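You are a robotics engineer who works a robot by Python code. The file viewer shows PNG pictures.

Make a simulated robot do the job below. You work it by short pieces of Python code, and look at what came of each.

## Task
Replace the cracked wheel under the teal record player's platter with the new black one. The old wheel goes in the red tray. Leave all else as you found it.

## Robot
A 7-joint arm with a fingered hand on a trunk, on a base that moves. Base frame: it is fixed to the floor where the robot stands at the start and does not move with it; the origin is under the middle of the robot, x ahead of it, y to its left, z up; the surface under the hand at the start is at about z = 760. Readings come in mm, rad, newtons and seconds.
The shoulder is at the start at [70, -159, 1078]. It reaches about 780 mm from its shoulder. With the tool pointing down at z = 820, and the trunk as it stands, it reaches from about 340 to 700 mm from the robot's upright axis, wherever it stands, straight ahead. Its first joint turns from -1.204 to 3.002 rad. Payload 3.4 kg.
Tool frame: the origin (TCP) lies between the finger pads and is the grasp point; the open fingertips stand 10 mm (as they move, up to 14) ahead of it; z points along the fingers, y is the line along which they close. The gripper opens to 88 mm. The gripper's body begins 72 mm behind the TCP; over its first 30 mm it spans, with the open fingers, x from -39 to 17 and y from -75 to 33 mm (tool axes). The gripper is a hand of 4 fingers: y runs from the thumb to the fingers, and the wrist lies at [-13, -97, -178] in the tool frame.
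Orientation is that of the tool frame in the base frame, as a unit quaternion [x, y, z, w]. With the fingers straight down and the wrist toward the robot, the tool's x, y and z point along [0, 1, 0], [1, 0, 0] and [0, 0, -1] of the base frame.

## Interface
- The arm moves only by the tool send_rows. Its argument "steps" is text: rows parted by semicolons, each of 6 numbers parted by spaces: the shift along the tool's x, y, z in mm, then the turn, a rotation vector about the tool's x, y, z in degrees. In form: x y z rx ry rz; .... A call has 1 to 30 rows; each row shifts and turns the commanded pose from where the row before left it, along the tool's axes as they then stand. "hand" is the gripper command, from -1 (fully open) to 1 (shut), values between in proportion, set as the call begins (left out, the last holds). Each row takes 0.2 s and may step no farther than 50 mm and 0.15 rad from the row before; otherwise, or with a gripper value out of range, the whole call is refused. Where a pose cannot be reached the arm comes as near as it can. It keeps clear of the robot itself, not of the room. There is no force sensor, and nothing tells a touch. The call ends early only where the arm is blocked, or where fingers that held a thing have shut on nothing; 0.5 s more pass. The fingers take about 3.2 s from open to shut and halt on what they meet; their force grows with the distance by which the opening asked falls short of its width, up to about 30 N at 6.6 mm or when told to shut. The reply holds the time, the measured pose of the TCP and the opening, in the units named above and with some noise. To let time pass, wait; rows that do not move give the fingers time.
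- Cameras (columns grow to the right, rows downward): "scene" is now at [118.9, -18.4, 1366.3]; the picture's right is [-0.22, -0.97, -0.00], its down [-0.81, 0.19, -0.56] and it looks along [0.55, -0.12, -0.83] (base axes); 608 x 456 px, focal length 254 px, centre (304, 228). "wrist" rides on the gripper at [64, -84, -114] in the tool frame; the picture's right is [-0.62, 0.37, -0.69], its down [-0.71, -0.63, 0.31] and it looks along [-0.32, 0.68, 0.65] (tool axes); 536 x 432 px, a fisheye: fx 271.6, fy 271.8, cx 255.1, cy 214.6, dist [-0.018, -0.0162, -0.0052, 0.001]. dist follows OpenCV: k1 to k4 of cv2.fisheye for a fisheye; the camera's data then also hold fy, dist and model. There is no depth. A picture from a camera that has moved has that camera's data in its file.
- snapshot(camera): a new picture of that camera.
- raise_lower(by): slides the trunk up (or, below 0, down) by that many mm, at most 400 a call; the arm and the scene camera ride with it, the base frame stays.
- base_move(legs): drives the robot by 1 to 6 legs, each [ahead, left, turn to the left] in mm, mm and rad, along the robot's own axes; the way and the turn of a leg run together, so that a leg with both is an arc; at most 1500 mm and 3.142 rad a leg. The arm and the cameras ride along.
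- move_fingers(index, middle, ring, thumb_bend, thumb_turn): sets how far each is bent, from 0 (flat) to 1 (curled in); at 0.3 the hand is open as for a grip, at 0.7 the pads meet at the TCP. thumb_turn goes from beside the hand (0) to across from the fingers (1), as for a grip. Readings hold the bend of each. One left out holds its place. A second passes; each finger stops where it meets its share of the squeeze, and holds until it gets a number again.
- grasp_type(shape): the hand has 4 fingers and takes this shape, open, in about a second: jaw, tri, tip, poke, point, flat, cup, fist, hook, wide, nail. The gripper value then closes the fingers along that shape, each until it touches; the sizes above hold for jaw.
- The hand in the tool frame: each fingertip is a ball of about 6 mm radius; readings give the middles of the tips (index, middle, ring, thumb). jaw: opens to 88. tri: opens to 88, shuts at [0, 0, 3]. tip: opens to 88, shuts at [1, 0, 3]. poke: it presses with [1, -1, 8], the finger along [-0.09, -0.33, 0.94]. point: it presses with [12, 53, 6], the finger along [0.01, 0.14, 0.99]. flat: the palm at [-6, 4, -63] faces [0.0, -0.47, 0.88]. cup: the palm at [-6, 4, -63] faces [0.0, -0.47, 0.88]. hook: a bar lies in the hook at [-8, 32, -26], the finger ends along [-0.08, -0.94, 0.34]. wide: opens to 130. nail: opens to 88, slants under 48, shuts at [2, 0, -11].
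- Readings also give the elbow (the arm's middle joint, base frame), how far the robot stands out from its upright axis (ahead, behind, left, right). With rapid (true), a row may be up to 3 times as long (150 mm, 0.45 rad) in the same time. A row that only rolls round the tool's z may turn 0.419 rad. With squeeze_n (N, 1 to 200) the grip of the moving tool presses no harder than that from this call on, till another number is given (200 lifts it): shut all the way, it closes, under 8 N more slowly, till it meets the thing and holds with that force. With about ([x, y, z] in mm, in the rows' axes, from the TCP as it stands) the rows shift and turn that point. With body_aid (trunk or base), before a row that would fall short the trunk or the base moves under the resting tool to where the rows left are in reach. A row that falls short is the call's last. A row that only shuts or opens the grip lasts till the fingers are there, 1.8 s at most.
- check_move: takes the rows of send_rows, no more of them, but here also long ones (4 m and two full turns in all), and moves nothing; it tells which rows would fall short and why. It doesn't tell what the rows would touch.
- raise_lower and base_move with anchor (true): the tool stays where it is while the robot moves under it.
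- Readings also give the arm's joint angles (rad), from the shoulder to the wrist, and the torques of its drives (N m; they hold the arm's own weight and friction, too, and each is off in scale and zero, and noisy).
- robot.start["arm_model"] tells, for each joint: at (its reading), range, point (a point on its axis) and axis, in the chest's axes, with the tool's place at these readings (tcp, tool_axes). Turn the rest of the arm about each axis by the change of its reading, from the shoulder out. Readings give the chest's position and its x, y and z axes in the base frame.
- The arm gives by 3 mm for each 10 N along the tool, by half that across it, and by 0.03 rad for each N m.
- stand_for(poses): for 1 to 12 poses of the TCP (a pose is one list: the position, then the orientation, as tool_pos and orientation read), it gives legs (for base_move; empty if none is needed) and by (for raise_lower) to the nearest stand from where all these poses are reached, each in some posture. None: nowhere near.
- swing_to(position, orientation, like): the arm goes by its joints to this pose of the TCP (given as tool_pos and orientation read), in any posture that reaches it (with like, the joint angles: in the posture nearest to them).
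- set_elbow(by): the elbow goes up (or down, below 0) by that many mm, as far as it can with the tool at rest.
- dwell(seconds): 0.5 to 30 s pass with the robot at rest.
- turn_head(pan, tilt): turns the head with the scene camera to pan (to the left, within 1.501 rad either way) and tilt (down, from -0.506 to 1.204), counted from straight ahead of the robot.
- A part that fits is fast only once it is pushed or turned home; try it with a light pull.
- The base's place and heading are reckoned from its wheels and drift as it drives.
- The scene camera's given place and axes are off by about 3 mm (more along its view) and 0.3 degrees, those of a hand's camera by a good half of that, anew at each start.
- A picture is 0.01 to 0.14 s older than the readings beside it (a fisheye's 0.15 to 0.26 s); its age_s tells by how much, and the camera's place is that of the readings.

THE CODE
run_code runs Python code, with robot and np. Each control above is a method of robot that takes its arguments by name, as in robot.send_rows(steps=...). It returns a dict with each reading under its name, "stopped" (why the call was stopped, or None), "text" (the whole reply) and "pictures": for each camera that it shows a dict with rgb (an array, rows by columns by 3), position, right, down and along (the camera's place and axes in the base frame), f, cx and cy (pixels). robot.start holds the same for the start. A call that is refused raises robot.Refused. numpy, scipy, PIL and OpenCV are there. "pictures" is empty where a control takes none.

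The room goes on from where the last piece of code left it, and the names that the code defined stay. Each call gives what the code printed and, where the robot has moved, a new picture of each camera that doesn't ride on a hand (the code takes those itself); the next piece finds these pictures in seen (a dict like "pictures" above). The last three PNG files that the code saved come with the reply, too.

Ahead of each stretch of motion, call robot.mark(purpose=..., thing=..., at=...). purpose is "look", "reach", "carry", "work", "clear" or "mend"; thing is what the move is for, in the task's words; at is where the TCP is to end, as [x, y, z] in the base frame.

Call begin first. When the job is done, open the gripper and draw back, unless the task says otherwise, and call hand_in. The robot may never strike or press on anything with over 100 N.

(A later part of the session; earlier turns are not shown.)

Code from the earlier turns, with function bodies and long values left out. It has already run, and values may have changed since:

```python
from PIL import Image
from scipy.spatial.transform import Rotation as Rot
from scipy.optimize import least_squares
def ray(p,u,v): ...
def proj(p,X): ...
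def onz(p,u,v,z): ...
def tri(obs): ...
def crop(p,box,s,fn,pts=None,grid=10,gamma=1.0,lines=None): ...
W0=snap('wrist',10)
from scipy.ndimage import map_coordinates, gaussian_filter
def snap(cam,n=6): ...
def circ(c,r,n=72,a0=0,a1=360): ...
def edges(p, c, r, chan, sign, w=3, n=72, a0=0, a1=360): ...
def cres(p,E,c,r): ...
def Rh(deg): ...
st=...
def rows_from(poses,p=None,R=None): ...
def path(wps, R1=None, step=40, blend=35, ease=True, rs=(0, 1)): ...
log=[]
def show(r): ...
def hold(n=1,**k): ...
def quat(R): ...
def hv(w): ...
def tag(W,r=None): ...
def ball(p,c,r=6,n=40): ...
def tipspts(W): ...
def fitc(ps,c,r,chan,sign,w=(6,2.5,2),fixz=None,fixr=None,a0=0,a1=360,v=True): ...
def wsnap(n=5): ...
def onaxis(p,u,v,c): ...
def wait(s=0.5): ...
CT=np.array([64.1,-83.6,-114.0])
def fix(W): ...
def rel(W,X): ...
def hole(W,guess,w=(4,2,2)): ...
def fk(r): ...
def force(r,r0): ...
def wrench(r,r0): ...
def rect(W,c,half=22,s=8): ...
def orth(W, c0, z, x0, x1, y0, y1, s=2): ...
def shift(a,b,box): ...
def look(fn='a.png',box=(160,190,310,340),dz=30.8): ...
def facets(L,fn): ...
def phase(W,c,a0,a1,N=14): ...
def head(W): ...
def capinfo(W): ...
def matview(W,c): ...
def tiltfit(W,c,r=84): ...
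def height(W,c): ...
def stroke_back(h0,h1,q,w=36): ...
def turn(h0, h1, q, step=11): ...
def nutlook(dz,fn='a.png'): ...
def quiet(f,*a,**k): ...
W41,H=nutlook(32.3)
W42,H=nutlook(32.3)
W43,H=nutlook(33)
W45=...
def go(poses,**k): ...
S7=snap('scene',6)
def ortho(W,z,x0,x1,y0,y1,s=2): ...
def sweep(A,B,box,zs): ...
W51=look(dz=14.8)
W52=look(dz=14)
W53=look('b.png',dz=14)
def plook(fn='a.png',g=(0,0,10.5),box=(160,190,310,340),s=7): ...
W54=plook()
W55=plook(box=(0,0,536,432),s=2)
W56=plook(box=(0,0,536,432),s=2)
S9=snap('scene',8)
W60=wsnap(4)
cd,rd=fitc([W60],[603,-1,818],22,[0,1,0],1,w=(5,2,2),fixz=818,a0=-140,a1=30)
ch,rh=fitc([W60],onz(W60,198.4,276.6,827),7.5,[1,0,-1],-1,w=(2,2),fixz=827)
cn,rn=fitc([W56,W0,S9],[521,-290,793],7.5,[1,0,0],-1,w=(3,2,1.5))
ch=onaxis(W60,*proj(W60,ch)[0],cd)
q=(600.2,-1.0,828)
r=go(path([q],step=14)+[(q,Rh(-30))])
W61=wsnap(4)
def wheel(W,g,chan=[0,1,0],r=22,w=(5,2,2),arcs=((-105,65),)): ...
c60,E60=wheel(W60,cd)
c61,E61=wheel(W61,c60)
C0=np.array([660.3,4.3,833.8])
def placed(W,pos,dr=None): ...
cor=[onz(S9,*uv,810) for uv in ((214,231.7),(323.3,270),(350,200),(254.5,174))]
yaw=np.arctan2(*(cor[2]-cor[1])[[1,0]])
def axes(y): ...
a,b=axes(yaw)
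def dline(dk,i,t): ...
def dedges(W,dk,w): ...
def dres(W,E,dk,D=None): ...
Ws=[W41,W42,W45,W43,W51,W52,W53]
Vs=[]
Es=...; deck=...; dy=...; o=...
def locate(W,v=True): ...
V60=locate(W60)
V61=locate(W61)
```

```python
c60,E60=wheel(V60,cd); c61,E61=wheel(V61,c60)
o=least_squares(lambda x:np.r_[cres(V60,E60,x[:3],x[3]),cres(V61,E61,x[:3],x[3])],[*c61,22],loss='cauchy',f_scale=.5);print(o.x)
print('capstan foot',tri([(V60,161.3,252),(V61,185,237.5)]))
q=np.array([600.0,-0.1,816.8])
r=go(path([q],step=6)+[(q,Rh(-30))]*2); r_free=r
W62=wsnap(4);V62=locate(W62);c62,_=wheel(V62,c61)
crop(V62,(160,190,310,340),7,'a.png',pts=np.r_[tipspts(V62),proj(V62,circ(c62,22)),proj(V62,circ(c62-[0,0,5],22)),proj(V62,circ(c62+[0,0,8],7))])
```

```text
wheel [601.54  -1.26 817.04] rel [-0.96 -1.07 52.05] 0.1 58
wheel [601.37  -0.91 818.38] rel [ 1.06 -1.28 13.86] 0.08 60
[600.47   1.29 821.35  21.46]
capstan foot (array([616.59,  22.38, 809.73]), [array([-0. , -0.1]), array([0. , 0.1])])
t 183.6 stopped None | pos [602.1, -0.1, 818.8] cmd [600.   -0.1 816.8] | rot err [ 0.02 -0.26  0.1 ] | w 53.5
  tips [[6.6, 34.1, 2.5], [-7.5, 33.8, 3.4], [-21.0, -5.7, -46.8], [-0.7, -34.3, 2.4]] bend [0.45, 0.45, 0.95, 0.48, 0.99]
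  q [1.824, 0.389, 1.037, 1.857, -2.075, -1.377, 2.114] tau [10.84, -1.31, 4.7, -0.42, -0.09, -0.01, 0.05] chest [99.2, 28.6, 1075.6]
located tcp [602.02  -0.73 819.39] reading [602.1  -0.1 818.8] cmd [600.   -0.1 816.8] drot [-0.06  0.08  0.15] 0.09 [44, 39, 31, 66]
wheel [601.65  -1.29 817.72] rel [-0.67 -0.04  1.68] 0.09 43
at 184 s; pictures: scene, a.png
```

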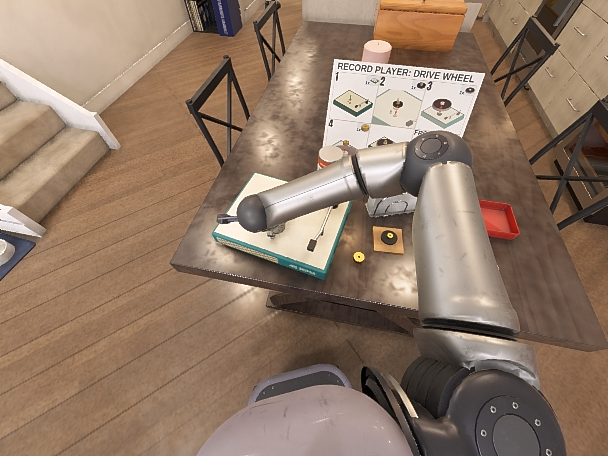

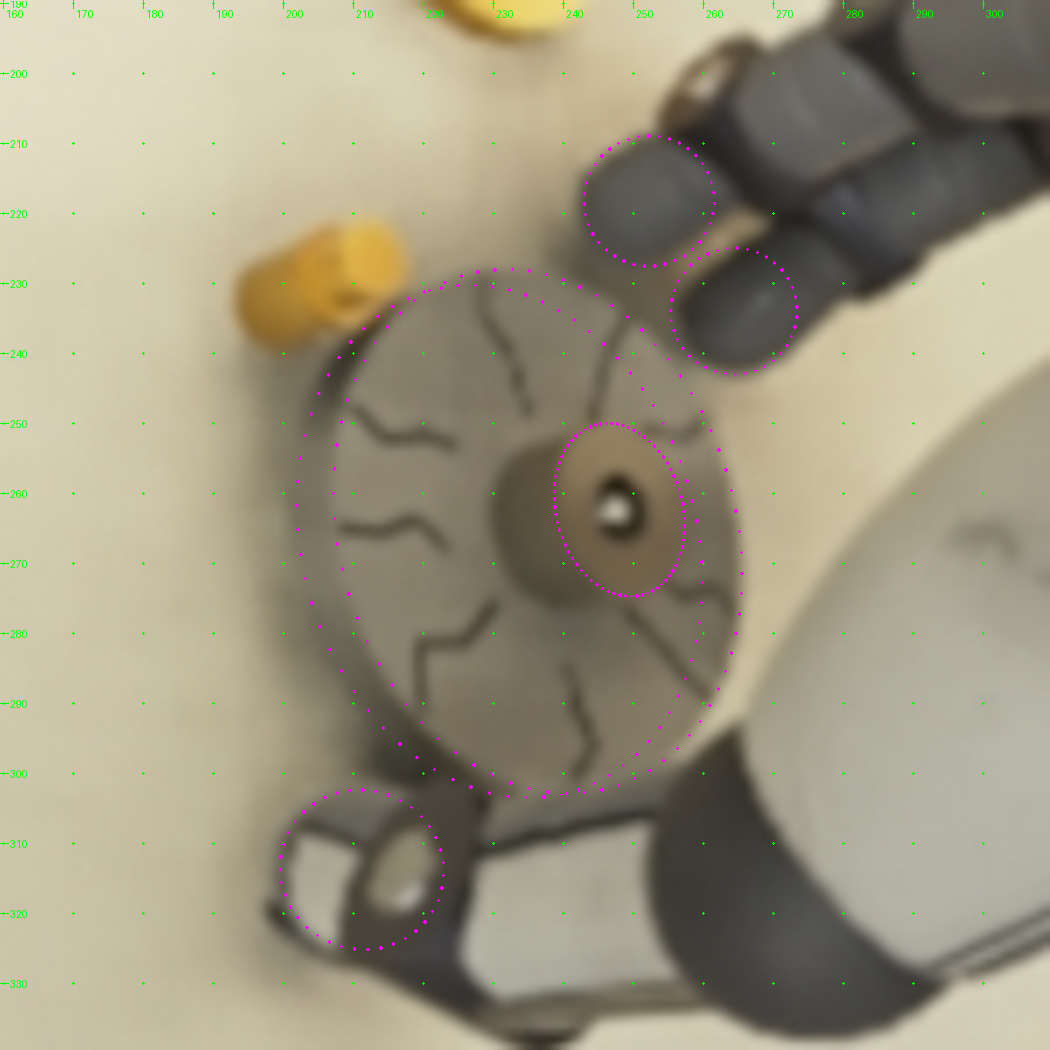

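```python
SEAT=np.array([601.55,-1.2,817.7])
q=np.array([599.9,-0.3,816.3])
r=go([(q,Rh(-30))]*4,hand=1,squeeze_n=13)
W63=wsnap(3);V63=locate(W63);c63,_=wheel(V63,c62);print(wrench(r,r_free))
robot.mark(purpose='work',thing='cracked wheel: pull it off its pin',at=[602,-1,824])
r=go([(q+[0,0,z],Rh(-30)) for z in (1.5,3.3,5,5)])
W64=wsnap(3);V64=locate(W64);c64,_=wheel(V64,c62+[0,0,2]);print(wrench(r,r_free))
crop(V63,(160,190,310,340),7,'a.png');crop(V64,(160,190,310,340),7,'b.png')
```

```text
t 185.8 stopped None | pos [602.2, -0.3, 818.8] cmd [599.9  -0.3 816.3] | rot err [ 0.11 -0.2   0.1 ] | w 36.4
  tips [[7.0, 22.4, 2.8], [-7.3, 21.0, 3.7], [-20.9, -5.8, -52.5], [-0.8, -27.5, 2.2]] bend [0.55, 0.56, 0.99, 0.54, 1.0]
  q [1.824, 0.391, 1.037, 1.857, -2.075, -1.374, 2.112] tau [9.45, -0.7, 4.38, -0.33, 0.01, 0.06, -0.07] chest [99.5, 28.7, 1075.6]
located tcp [601.96  -1.13 819.5 ] reading [602.2  -0.3 818.8] cmd [599.9  -0.3 816.3] drot [-0.01  0.07  0.22] 0.1 [44, 39, 32, 66]
wheel [602.3   -2.17 816.65] rel [-0.74  0.81  2.85] 0.15 44
[ 0.06 -0.28 -1.75  0.11]
t 186.9 stopped None | pos [601.4, -0.8, 822.6] cmd [599.9  -0.3 821.3] | rot err [0. 0. 0.] | w 35.9
  tips [[7.0, 22.4, 2.8], [-8.2, 23.0, 3.2], [-21.5, -3.5, -55.2], [-0.8, -27.5, 2.2]] bend [0.54, 0.55, 1.0, 0.54, 1.0]
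  q [1.833, 0.393, 1.038, 1.862, -2.065, -1.377, 2.108] tau [12.51, -0.18, 5.94, -0.67, -0.31, -0.33, -0.05] chest [99.7, 29.3, 1075.8]
located tcp [601.93  -0.8  821.37] reading [601.4  -0.8 822.6] cmd [599.9  -0.3 821.3] drot [0.02 0.07 0.14] 0.09 [45, 39, 32, 66]
wheel [602.12  -2.16 818.27] rel [-1.08  0.84  3.1 ] 0.19 45
[-1.22 -0.88  5.09  0.09]
at 187 s; pictures: scene, a.png, b.png
```

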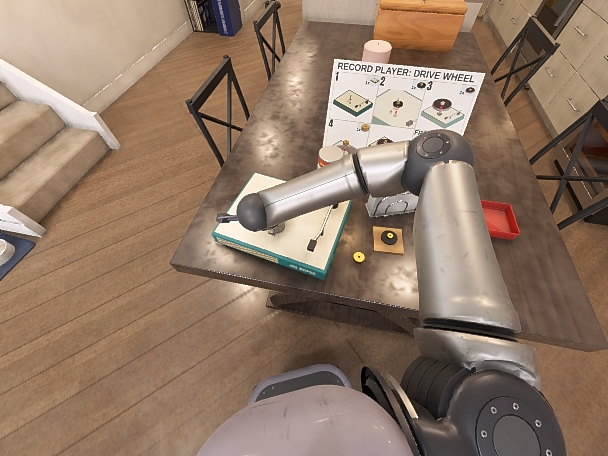

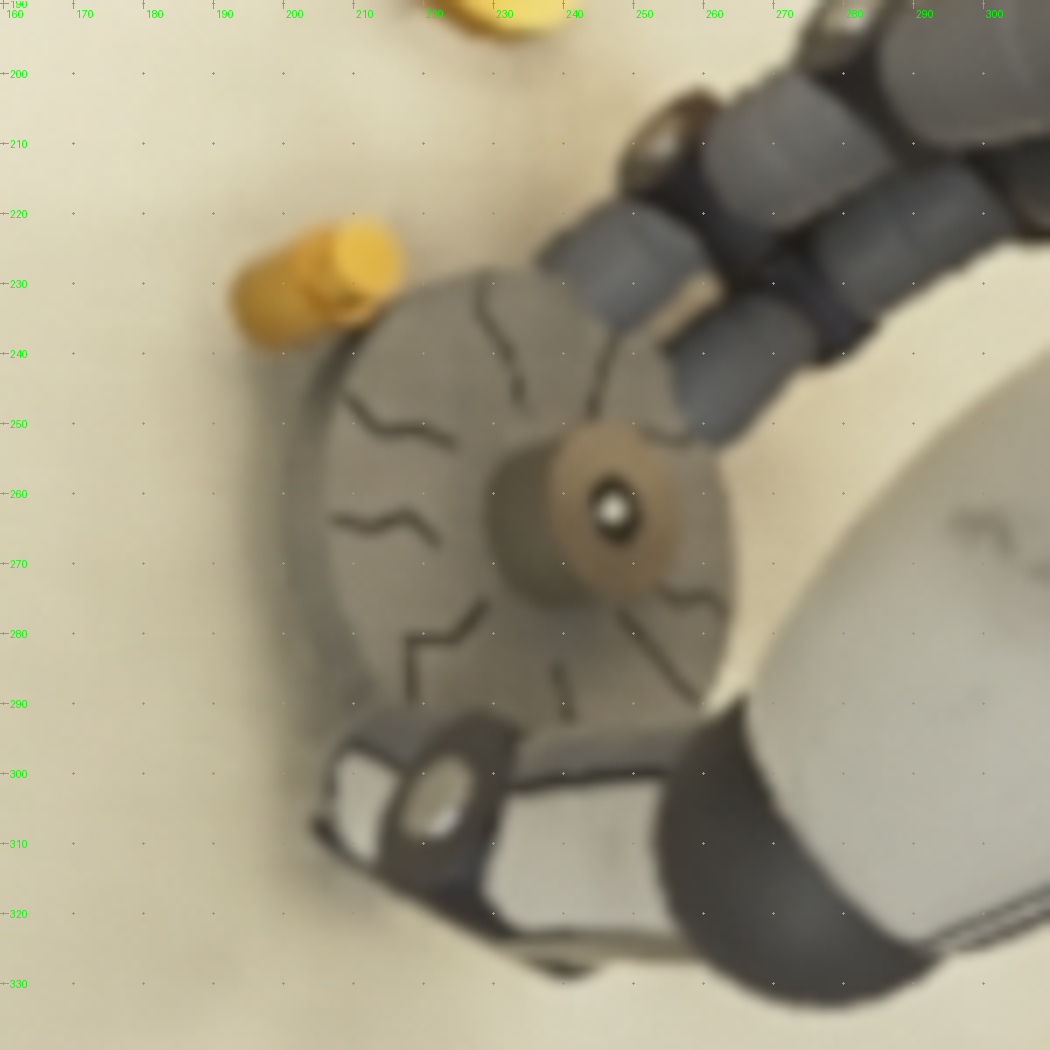

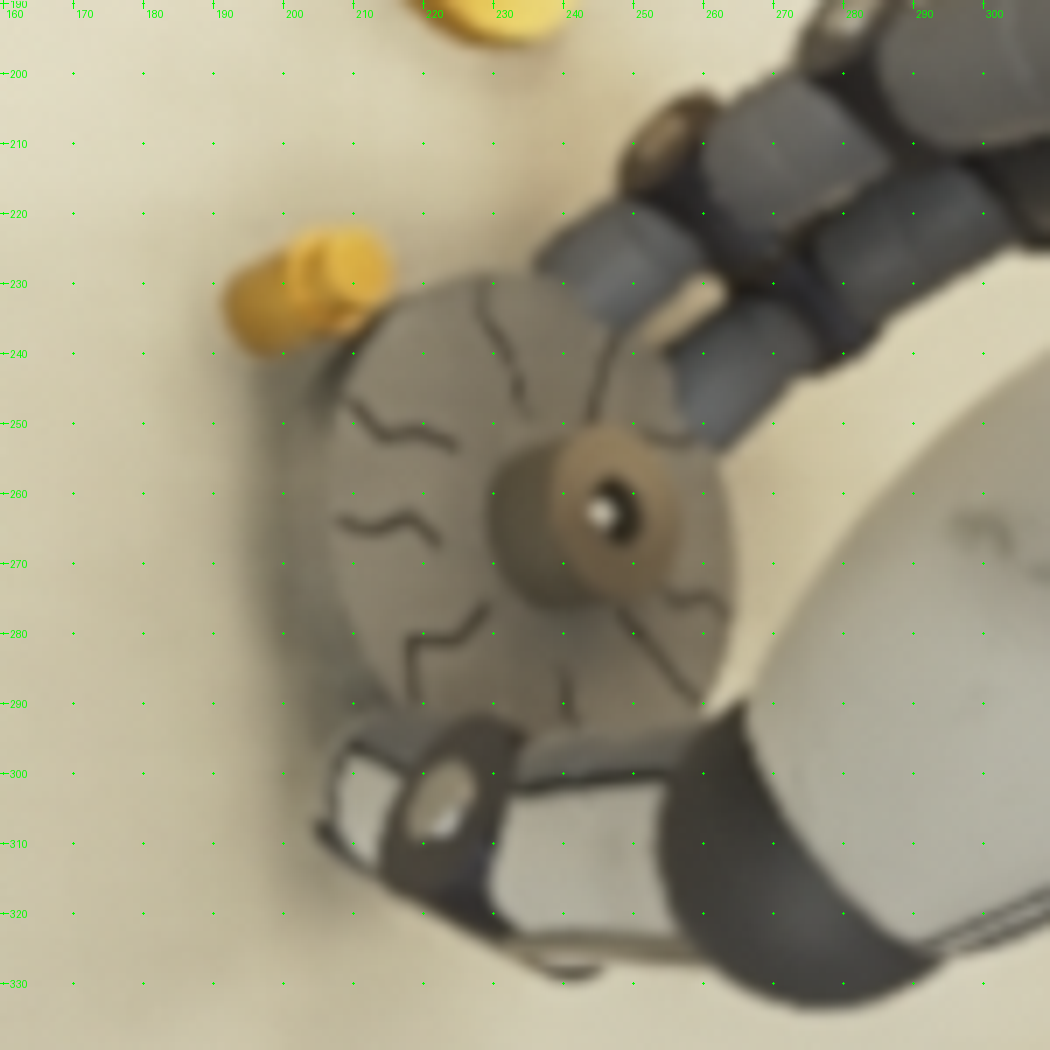

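```python
robot.mark(purpose='carry',thing='cracked wheel: lift it off its pin',at=[602,-1,850])
r=go([(q+[0.1,.2,z],Rh(-30)) for z in (7.5,11,15,21,28,33)])
W65=wsnap(3);V65=locate(W65);print(wrench(r,r_free))
crop(V65,(160,190,310,340),7,'a.png')
crop(S7,(450,188,530,248),14,'b.png')
```

```text
t 188.5 stopped None | pos [600.6, 1.5, 849.8] cmd [600.   -0.1 849.3] | rot err [0. 0. 0.] | w 35.9
  tips [[7.0, 22.4, 2.8], [-7.8, 22.2, 2.5], [-21.5, -3.5, -55.2], [-0.8, -27.5, 2.2]] bend [0.54, 0.55, 1.0, 0.54, 1.0]
  q [1.892, 0.407, 1.065, 1.883, -2.005, -1.4, 2.075] tau [12.38, -0.19, 6.01, -1.14, -0.34, -0.33, -0.06] chest [99.5, 29.3, 1075.8]
located tcp [601.36  -0.99 847.71] reading [600.6   1.5 849.8] cmd [600.   -0.1 849.3] drot [0.12 0.23 0.19] 0.1 [51, 47, 23, 66]
[-0.75 -0.99  4.87  0.09]
at 189 s; pictures: scene, a.png, b.png
```

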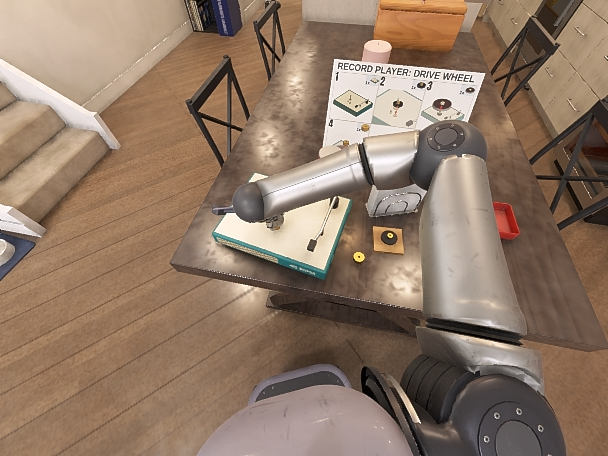

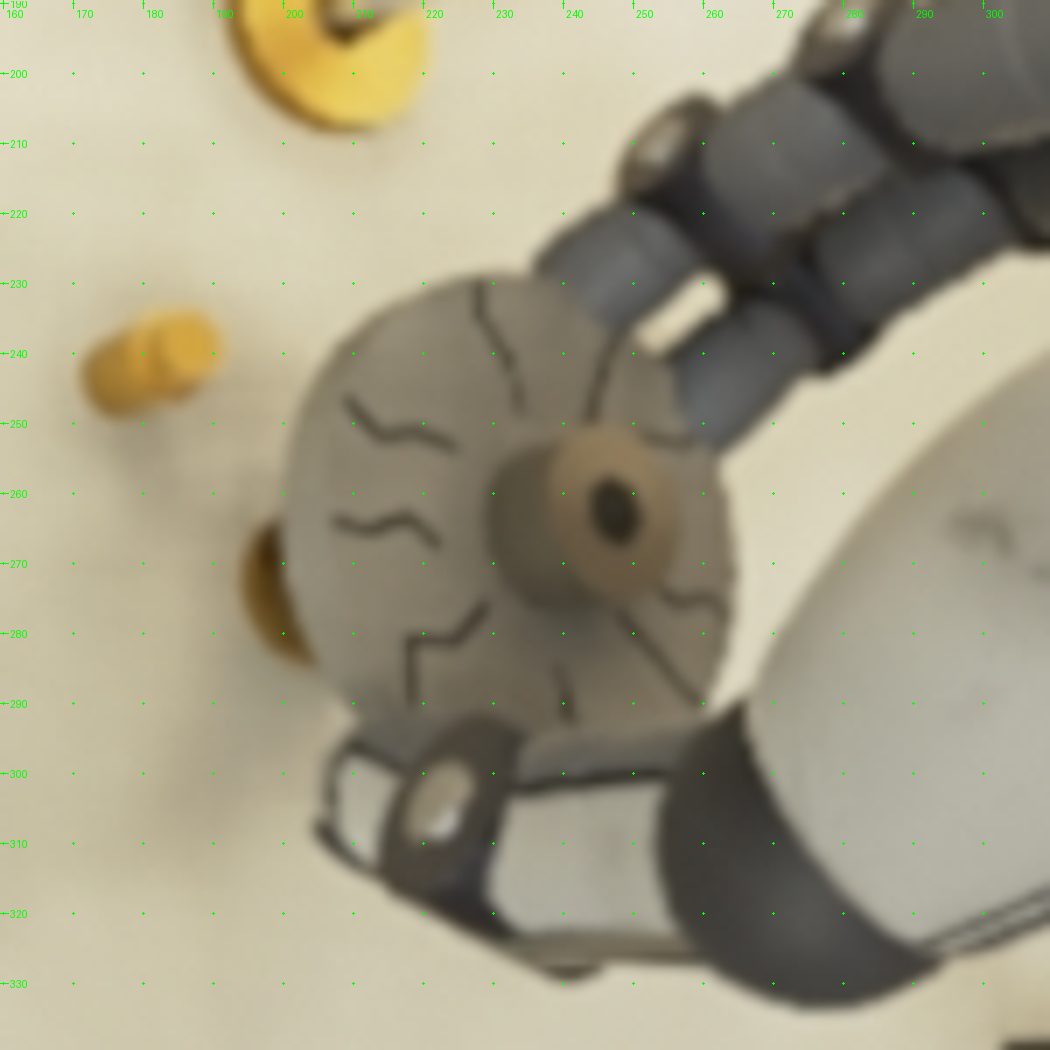

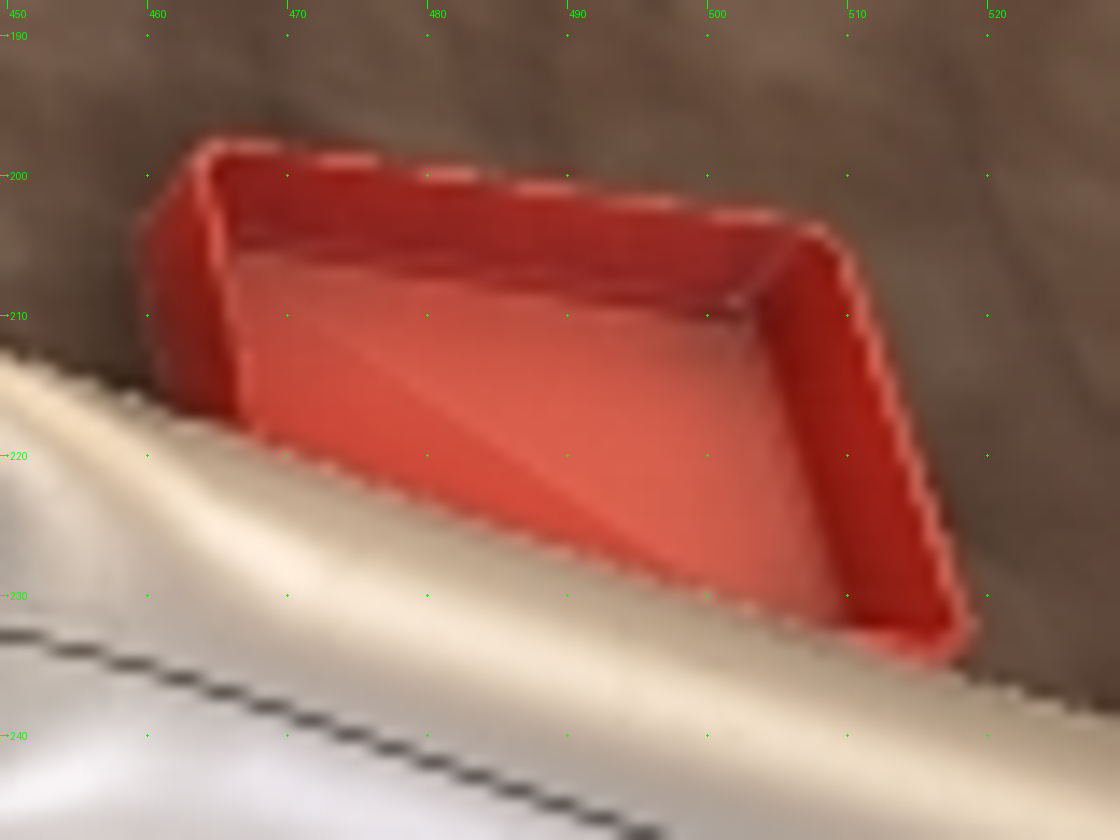

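```python
b1=onz(S7,459.5,204,760.5);t1=onaxis(S7,463.6,197.7,b1);print(b1,t1)
T=[onz(S7,*uv,t1[2]) for uv in ((463.4,197.5),(509,203.6),(519.5,234.8))];print(T,np.linalg.norm(T[0]-T[1]),np.linalg.norm(T[2]-T[1]))
TC=(T[0]+T[2])/2;print(TC,np.degrees(np.arctan2(*(T[1]-T[0])[[1,0]])))
print(onz(S7,503.5,210.3,763),onz(S7,510,232,763))
for h in (-75,-90):
    pp=path([(596,-8,890),(535,-200,890),(510,-400,875),(TC[0],TC[1],850),(TC[0],TC[1],800)],Rh(h),step=45,blend=40,rs=(.35,.9))
    print(len(pp),robot.check_move(steps=rows_from(pp+[((TC[0],TC[1],770),Rh(h))]))['text'])
```

```text
[ 594.98 -564.5   760.5 ] [ 596.64 -563.41  788.31]
[array([ 597.48, -563.27,  788.31]), array([ 546.58, -680.02,  788.31]), array([ 445.75, -635.61,  788.31])] 127.35869263156293 110.18195565631609
[ 521.61 -599.44  788.31] -113.55449326985213
[ 542.03 -677.07  763.  ] [ 469.87 -644.28  763.  ]
18 every row is in reach
fingertips at the last pose, as now bent (base frame): [[534.0, -619.0, 767.0], [519.0, -622.0, 767.0], [499.0, -600.0, 825.0], [514.0, -573.0, 768.0]]
18 every row is in reach
fingertips at the last pose, as now bent (base frame): [[528.0, -622.0, 767.0], [513.0, -621.0, 767.0], [500.0, -595.0, 825.0], [521.0, -572.0, 768.0]]
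at 189 s; pictures: scene
```

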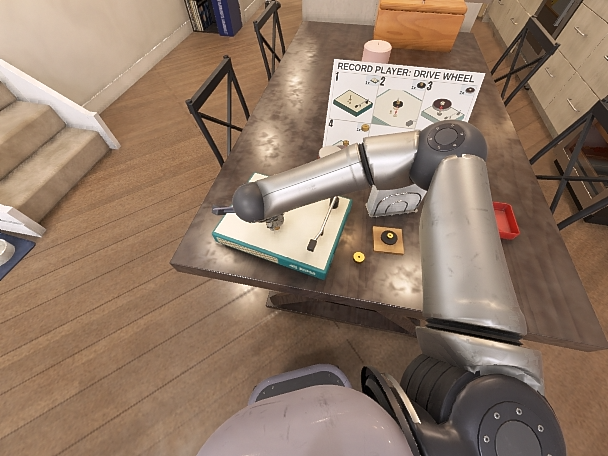

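```python
robot.mark(purpose='carry',thing='cracked wheel: into the red tray',at=[521,-600,773])
q=np.array([522.5,-601,780])
r=go(path([(596,-8,890),(535,-200,890),(510,-400,875),(q[0],q[1],850),q],Rh(-52),step=45,blend=40,rs=(.35,.85))+[(q,Rh(-52))]); r_free=r
W66=wsnap(3);crop(W66,(0,0,536,432),2,'a.png',grid=0)
```

```text
t 193.3 stopped None | pos [520.6, -599.6, 778.2] cmd [ 522.5 -601.   780. ] | rot err [ 0.18  0.18 -0.3 ] | w 34.4
  tips [[6.6, 22.7, 4.8], [-7.8, 22.2, 2.5], [-21.5, -3.5, -55.2], [0.7, -26.7, 2.4]] bend [0.54, 0.55, 1.0, 0.54, 1.0]
  q [2.058, 1.504, 0.616, 1.201, -1.901, -0.651, 0.899] tau [5.33, -7.94, 5.19, -1.05, -0.28, 0.24, 0.02] chest [98.1, 28.4, 1076.3]
at 193 s; pictures: scene, a.png
```

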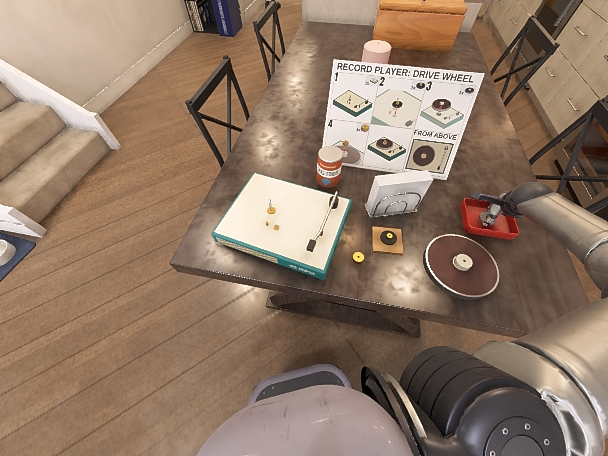

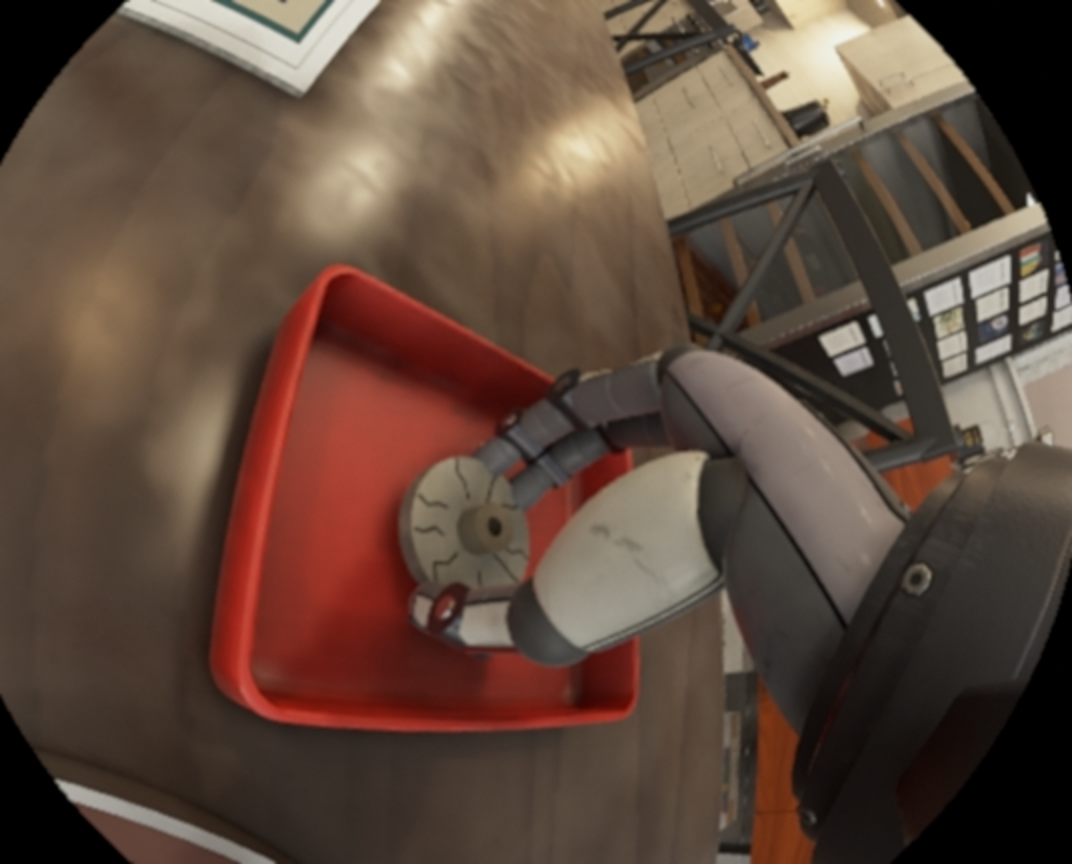

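```python
S10=snap('scene',8); crop(S10,(250,190,300,245),16,'c.png')
r=go([(q-[0,0,3.5],Rh(-52)),(q-[0,0,5.8],Rh(-52))]); print(wrench(r,r_free))
robot.mark(purpose='clear',thing='cracked wheel',at=[521,-600,773])
r=hold(1,hand=hv(56))
W67=wsnap(2);crop(W67,(100,120,330,380),4,'b.png',grid=0)
assert r['width']>48
robot.mark(purpose='reach',thing='new black wheel',at=[520.4,-290.8,808])
q=np.array([520.4,-291.2,808])
r=go(path([(522,-598,835),(520,-300,845),q],Rh(-30),step=45,blend=35,rs=(.15,.85))+[(q,Rh(-30))]*2); r_free=r
W68=wsnap(4)
c68,_=wheel(W68,[520.4,-290.8,784],chan=[1,0,0],w=(6,2,2))
crop(W68,(150,190,310,340),7,'a.png',pts=np.r_[proj(W68,circ(c68,22)),proj(W68,circ(c68-[0,0,5],22)),proj(W68,circ(c68+[0,0,8],7))])
```

```text
t 194.0 stopped None | pos [521.1, -599.4, 773.4] cmd [ 522.5 -601.   774.2] | rot err [ 0.14  0.29 -0.3 ] | w 34.4
  tips [[6.6, 22.7, 4.8], [-7.8, 22.2, 2.5], [-21.5, -3.5, -55.2], [0.7, -26.7, 2.4]] bend [0.54, 0.55, 1.0, 0.54, 1.0]
  q [2.039, 1.487, 0.604, 1.187, -1.887, -0.628, 0.911] tau [5.43, -7.41, 4.99, -1.8, -0.11, 0.31, 0.06] chest [98.1, 28.5, 1076.3]
[ 0.93 -1.1  -1.23 -0.11]
t 195.6 stopped None | pos [521.2, -599.5, 773.6] cmd [ 522.5 -601.   774.2] | rot err [ 0.07  0.15 -0.3 ] | w 59.8
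  tips [[7.4, 34.0, 4.0], [-6.6, 34.8, 4.0], [-20.7, -6.1, -47.2], [-0.2, -35.7, 3.0]] bend [0.44, 0.43, 0.95, 0.43, 0.99]
  q [2.037, 1.487, 0.604, 1.187, -1.887, -0.627, 0.911] tau [5.92, -6.59, 4.79, -1.15, -0.17, 0.04, 0.02] chest [98.0, 28.6, 1076.3]
t 198.7 stopped None | pos [520.4, -288.6, 810.0] cmd [ 520.4 -291.2  808. ] | rot err [ 0.16 -0.04 -0.41] | w 59.1
  tips [[7.4, 34.0, 4.0], [-6.8, 33.7, 2.9], [-20.7, -6.1, -47.2], [-0.2, -35.7, 3.0]] bend [0.44, 0.44, 0.95, 0.43, 0.99]
  q [2.135, 1.564, 0.679, 2.236, -2.442, -1.159, 1.456] tau [4.95, -6.01, 5.8, 0.4, -0.31, 0.09, -0.02] chest [98.0, 28.9, 1076.3]
wheel [ 520.48 -291.36  783.42] rel [-2.44  1.52 26.57] 0.1 60
at 199 s; pictures: scene, c.png, b.png, a.png
```

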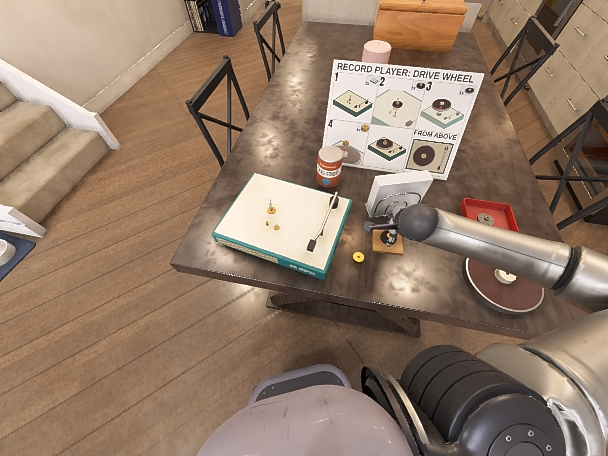

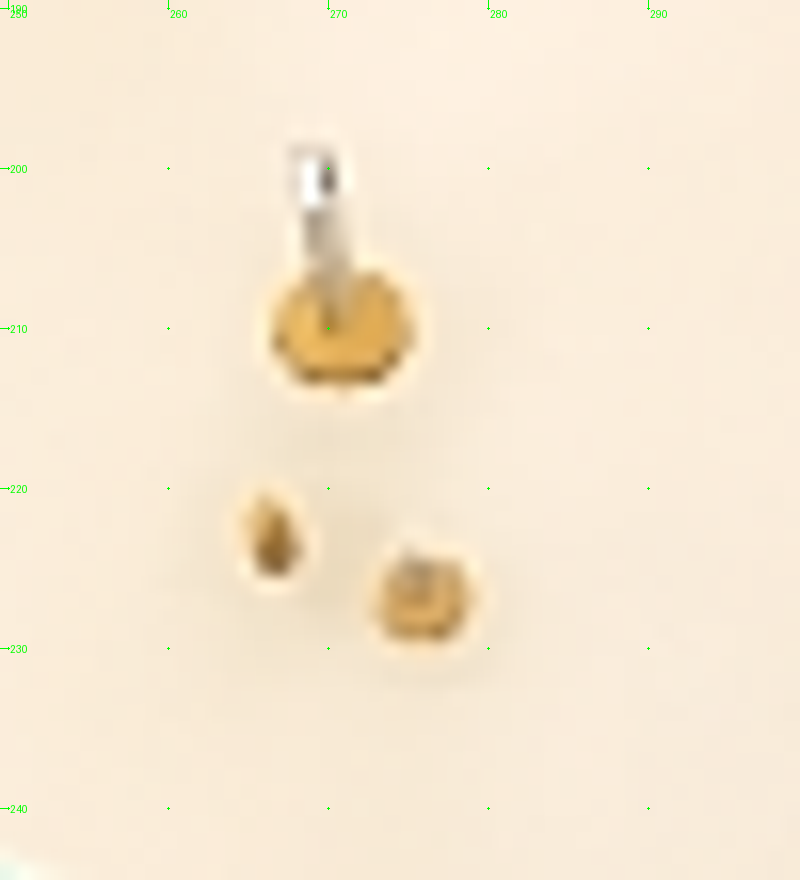

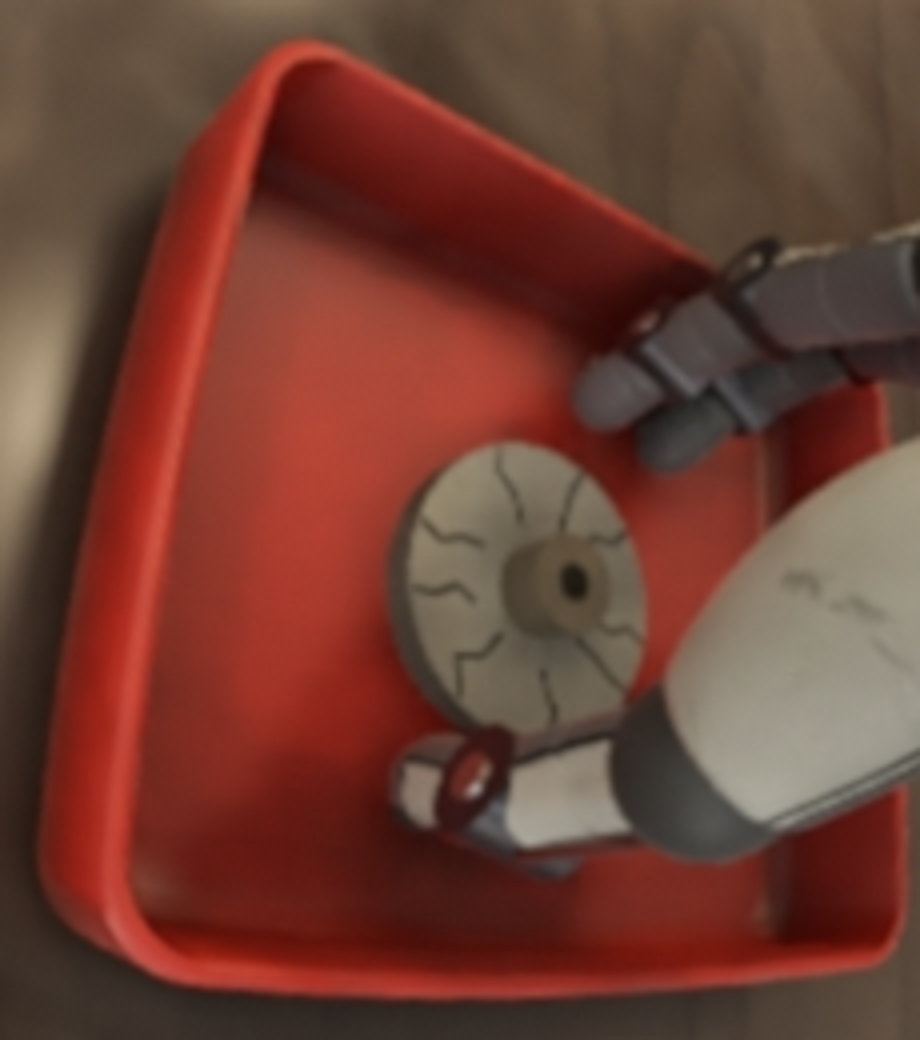

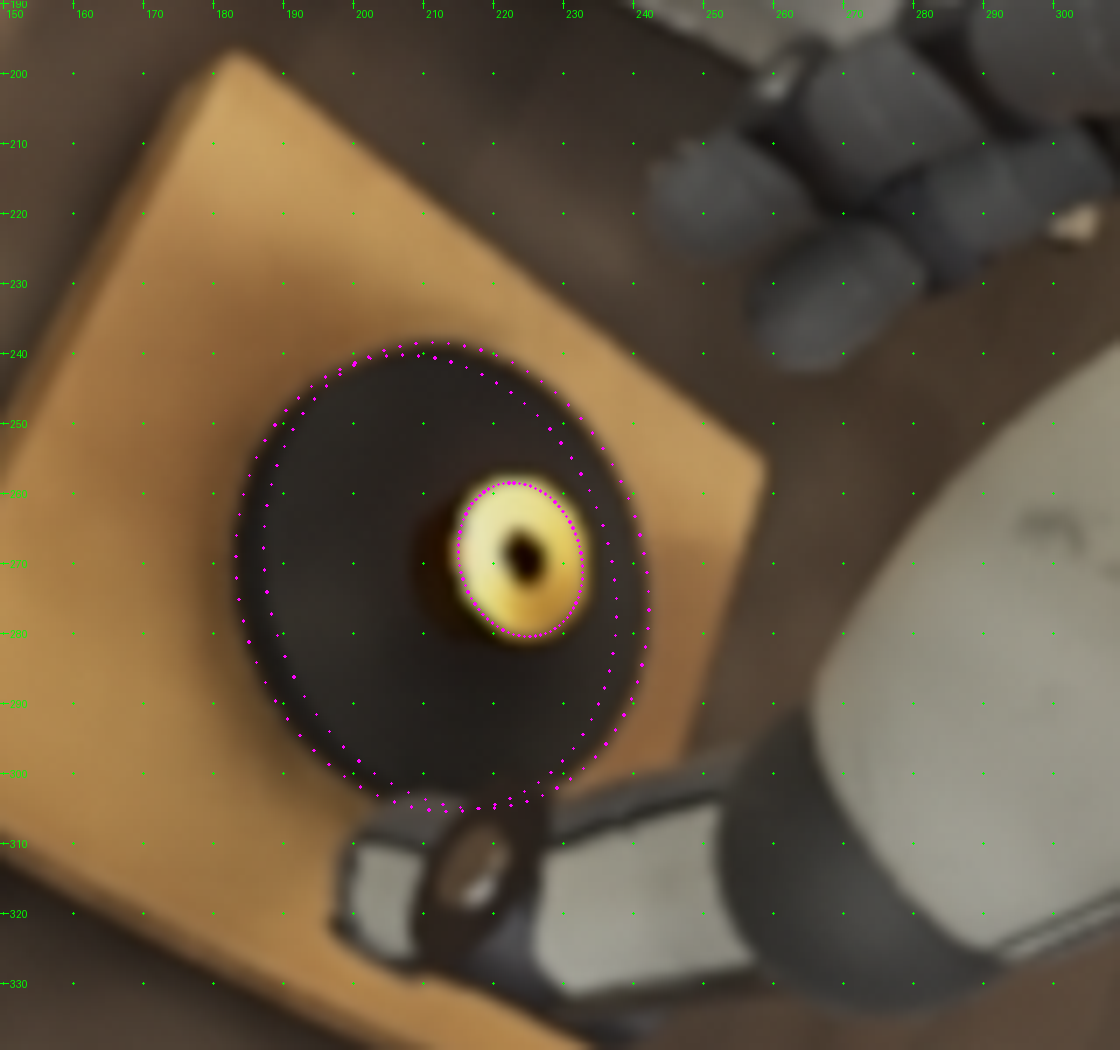

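```python
S11=snap('scene',6); W69=wsnap(3)
crop(S11,(400,190,580,345),6,'a.png'); crop(S10,(400,190,580,345),6,'b.png')
a=np.hstack([W68['rgb'],W69['rgb']]);b=np.hstack([W66['rgb'],W67['rgb']]);Image.fromarray(np.vstack([b,a]).astype('u1')).save('c.png')
print(onz(S11,505,275,793.5),onz(S10,462,262,793.5),[l[2]['elbow'] for l in log[-5:]],log[-1][2]['text'])
```

```text
[ 351.65 -516.83  793.5 ] [ 405.86 -435.47  793.5 ] [[425.9, -216.6, 1145.1], [211.7, -407.4, 1073.3], [213.4, -406.3, 1076.1], [213.4, -406.3, 1076.1], [197.1, -406.4, 1069.3]] time_s: 198.7
tool_pos: [520.4, -288.6, 810.0]
orientation: [0.868, 0.497, 0.001, -0.001]
width: 59.1
shape: tri
bend: [0.44, 0.44, 0.95, 0.43, 0.99]
fingertips: [[7.4, 34.0, 4.0], [-6.8, 33.7, 2.9], [-20.7, -6.1, -47.2], [-0.2, -35.7, 3.0]]
joint angles: [2.135, 1.564, 0.679, 2.236, -2.442, -1.159, 1.456]
joint torques: [4.95, -6.01, 5.8, 0.4, -0.31, 0.09, -0.02]
elbow: [197.1, -406.4, 1069.3]
joints allow a turn about the tool's z of: [1.745, -3.84]
trunk travel left (down, up): [-700.0, 140.0]
robot x, y, heading: [98.6, 30.3, -0.002]
stands out: [473.0, 233.0, 252.0, 505.0]
chest position: [98.0, 28.9, 1076.3]
chest axes: [[1.0, 0.0003, -0.0001], [-0.0003, 1.0, 0.0017], [0.0001, -0.0017, 1.0]]
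head pan, tilt: [-0.225, 0.976]
at 199 s; pictures: a.png, b.png, c.png
```

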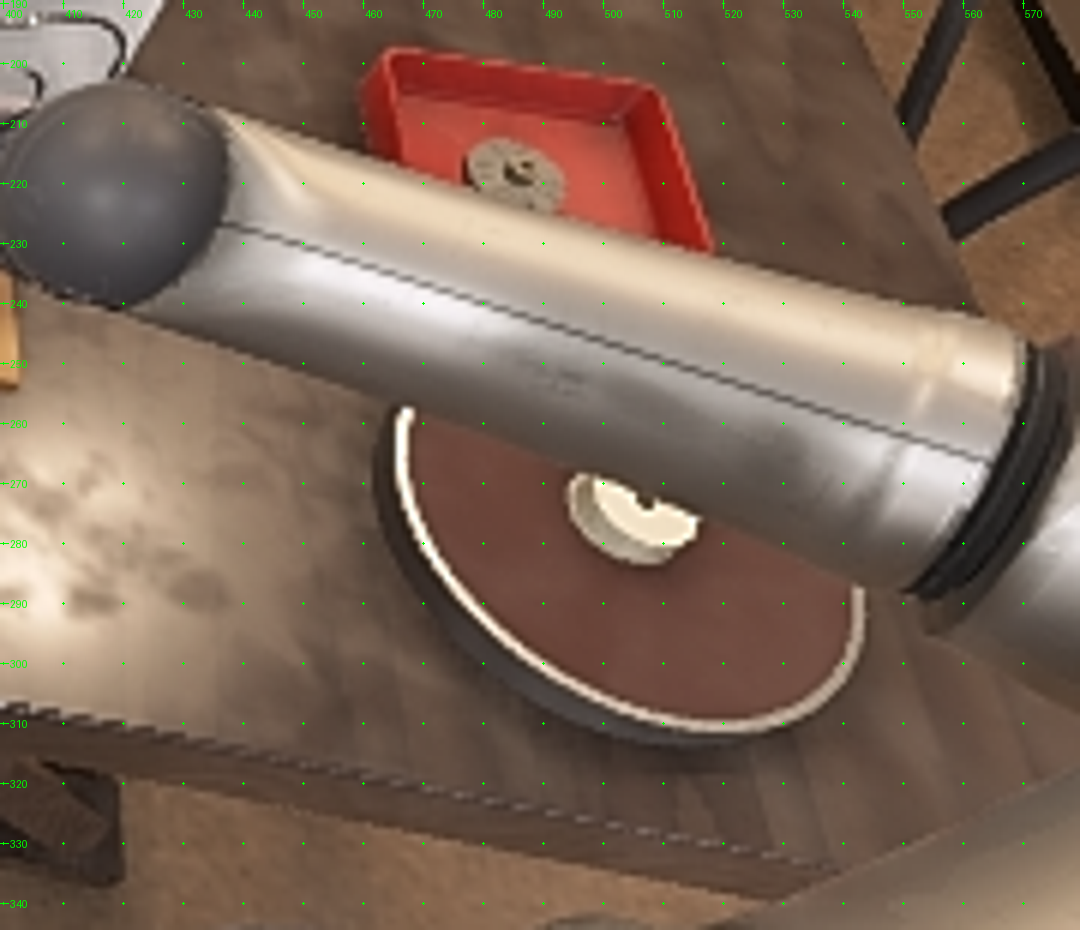

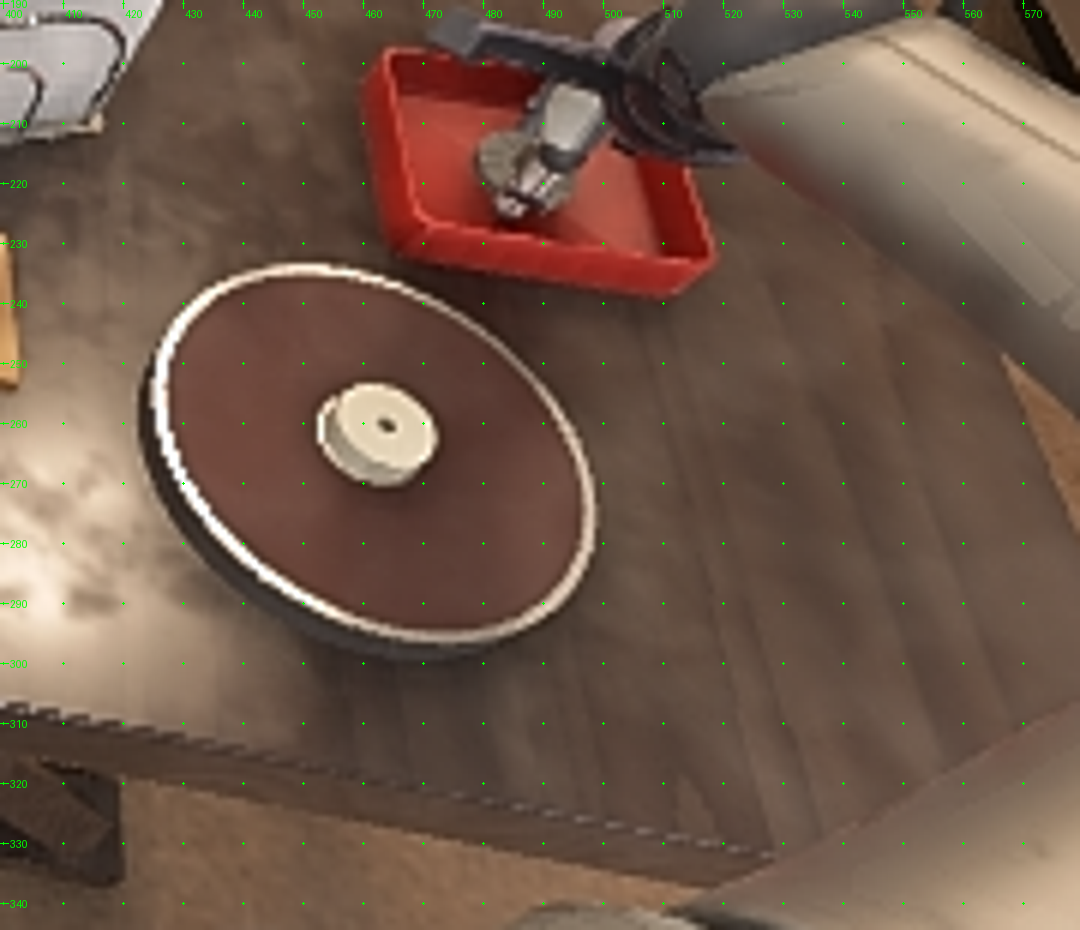

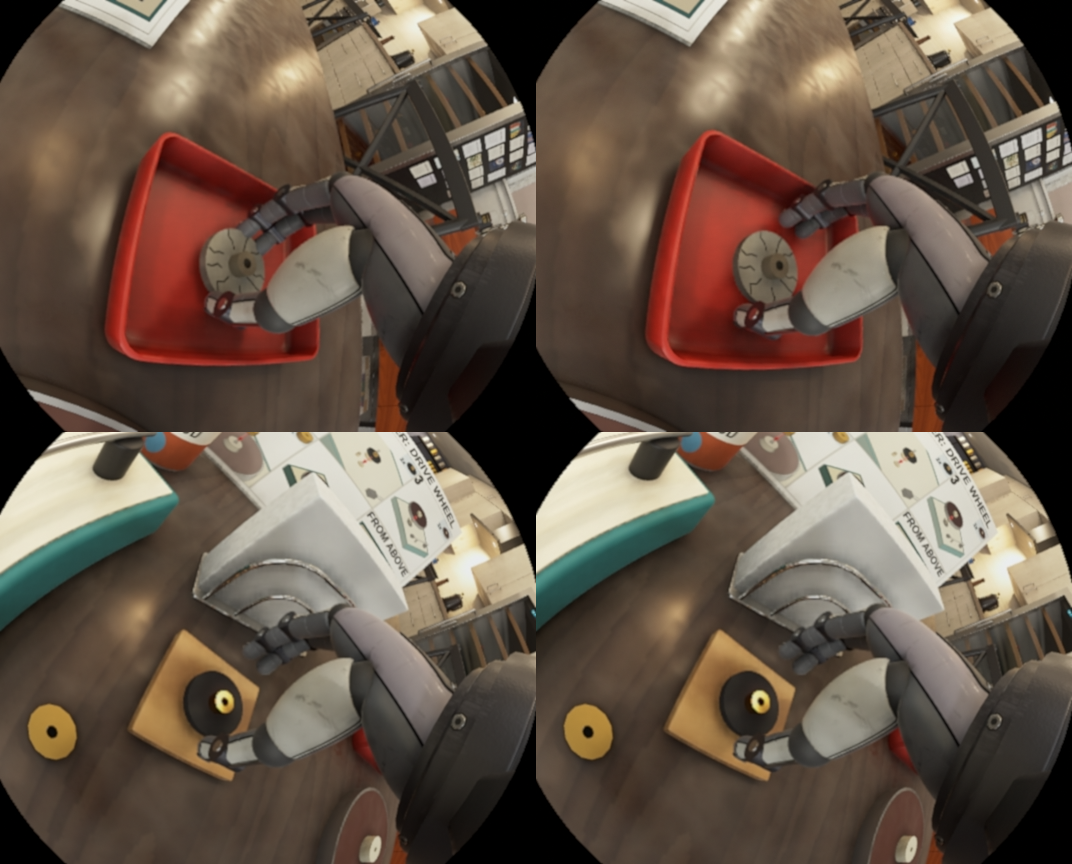

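```python
robot.mark(purpose='reach',thing='new black wheel',at=[520.4,-290.8,785.7])
q=st['p']+st['R']@np.array([-1.5,0.7,24.2])
r=go(path([q],step=9)+[(q,Rh(-30))]*2,hand=hv(52)); r_free=r
W70=wsnap(4)
c70,_=wheel(W70,c68,chan=[1,0,0],w=(4,2,2),r=21.85,arcs=((-105,-45),(20,65)))
crop(W70,(160,190,310,340),7,'a.png',pts=np.r_[tipspts(W70),proj(W70,circ(c70,22)),proj(W70,circ(c70-[0,0,5],22)),proj(W70,circ(c70+[0,0,8],7))])
```

```text
t 199.8 stopped None | pos [520.5, -291.3, 784.2] cmd [ 520.26 -292.85  783.8 ] | rot err [ 0.16 -0.04 -0.41] | w 52.5
  tips [[7.4, 30.7, 3.5], [-7.0, 32.1, 2.5], [-20.5, -5.8, -46.4], [-0.5, -33.2, 3.0]] bend [0.47, 0.47, 0.95, 0.46, 1.0]
  q [2.084, 1.522, 0.63, 2.201, -2.508, -1.093, 1.536] tau [5.22, -5.38, 5.41, 0.33, -0.46, 0.06, 0.05] chest [98.0, 28.9, 1076.3]
wheel [ 520.91 -292.58  781.79] rel [-0.9   1.01  2.41] 0.09 120
at 200 s; pictures: scene, a.png
```

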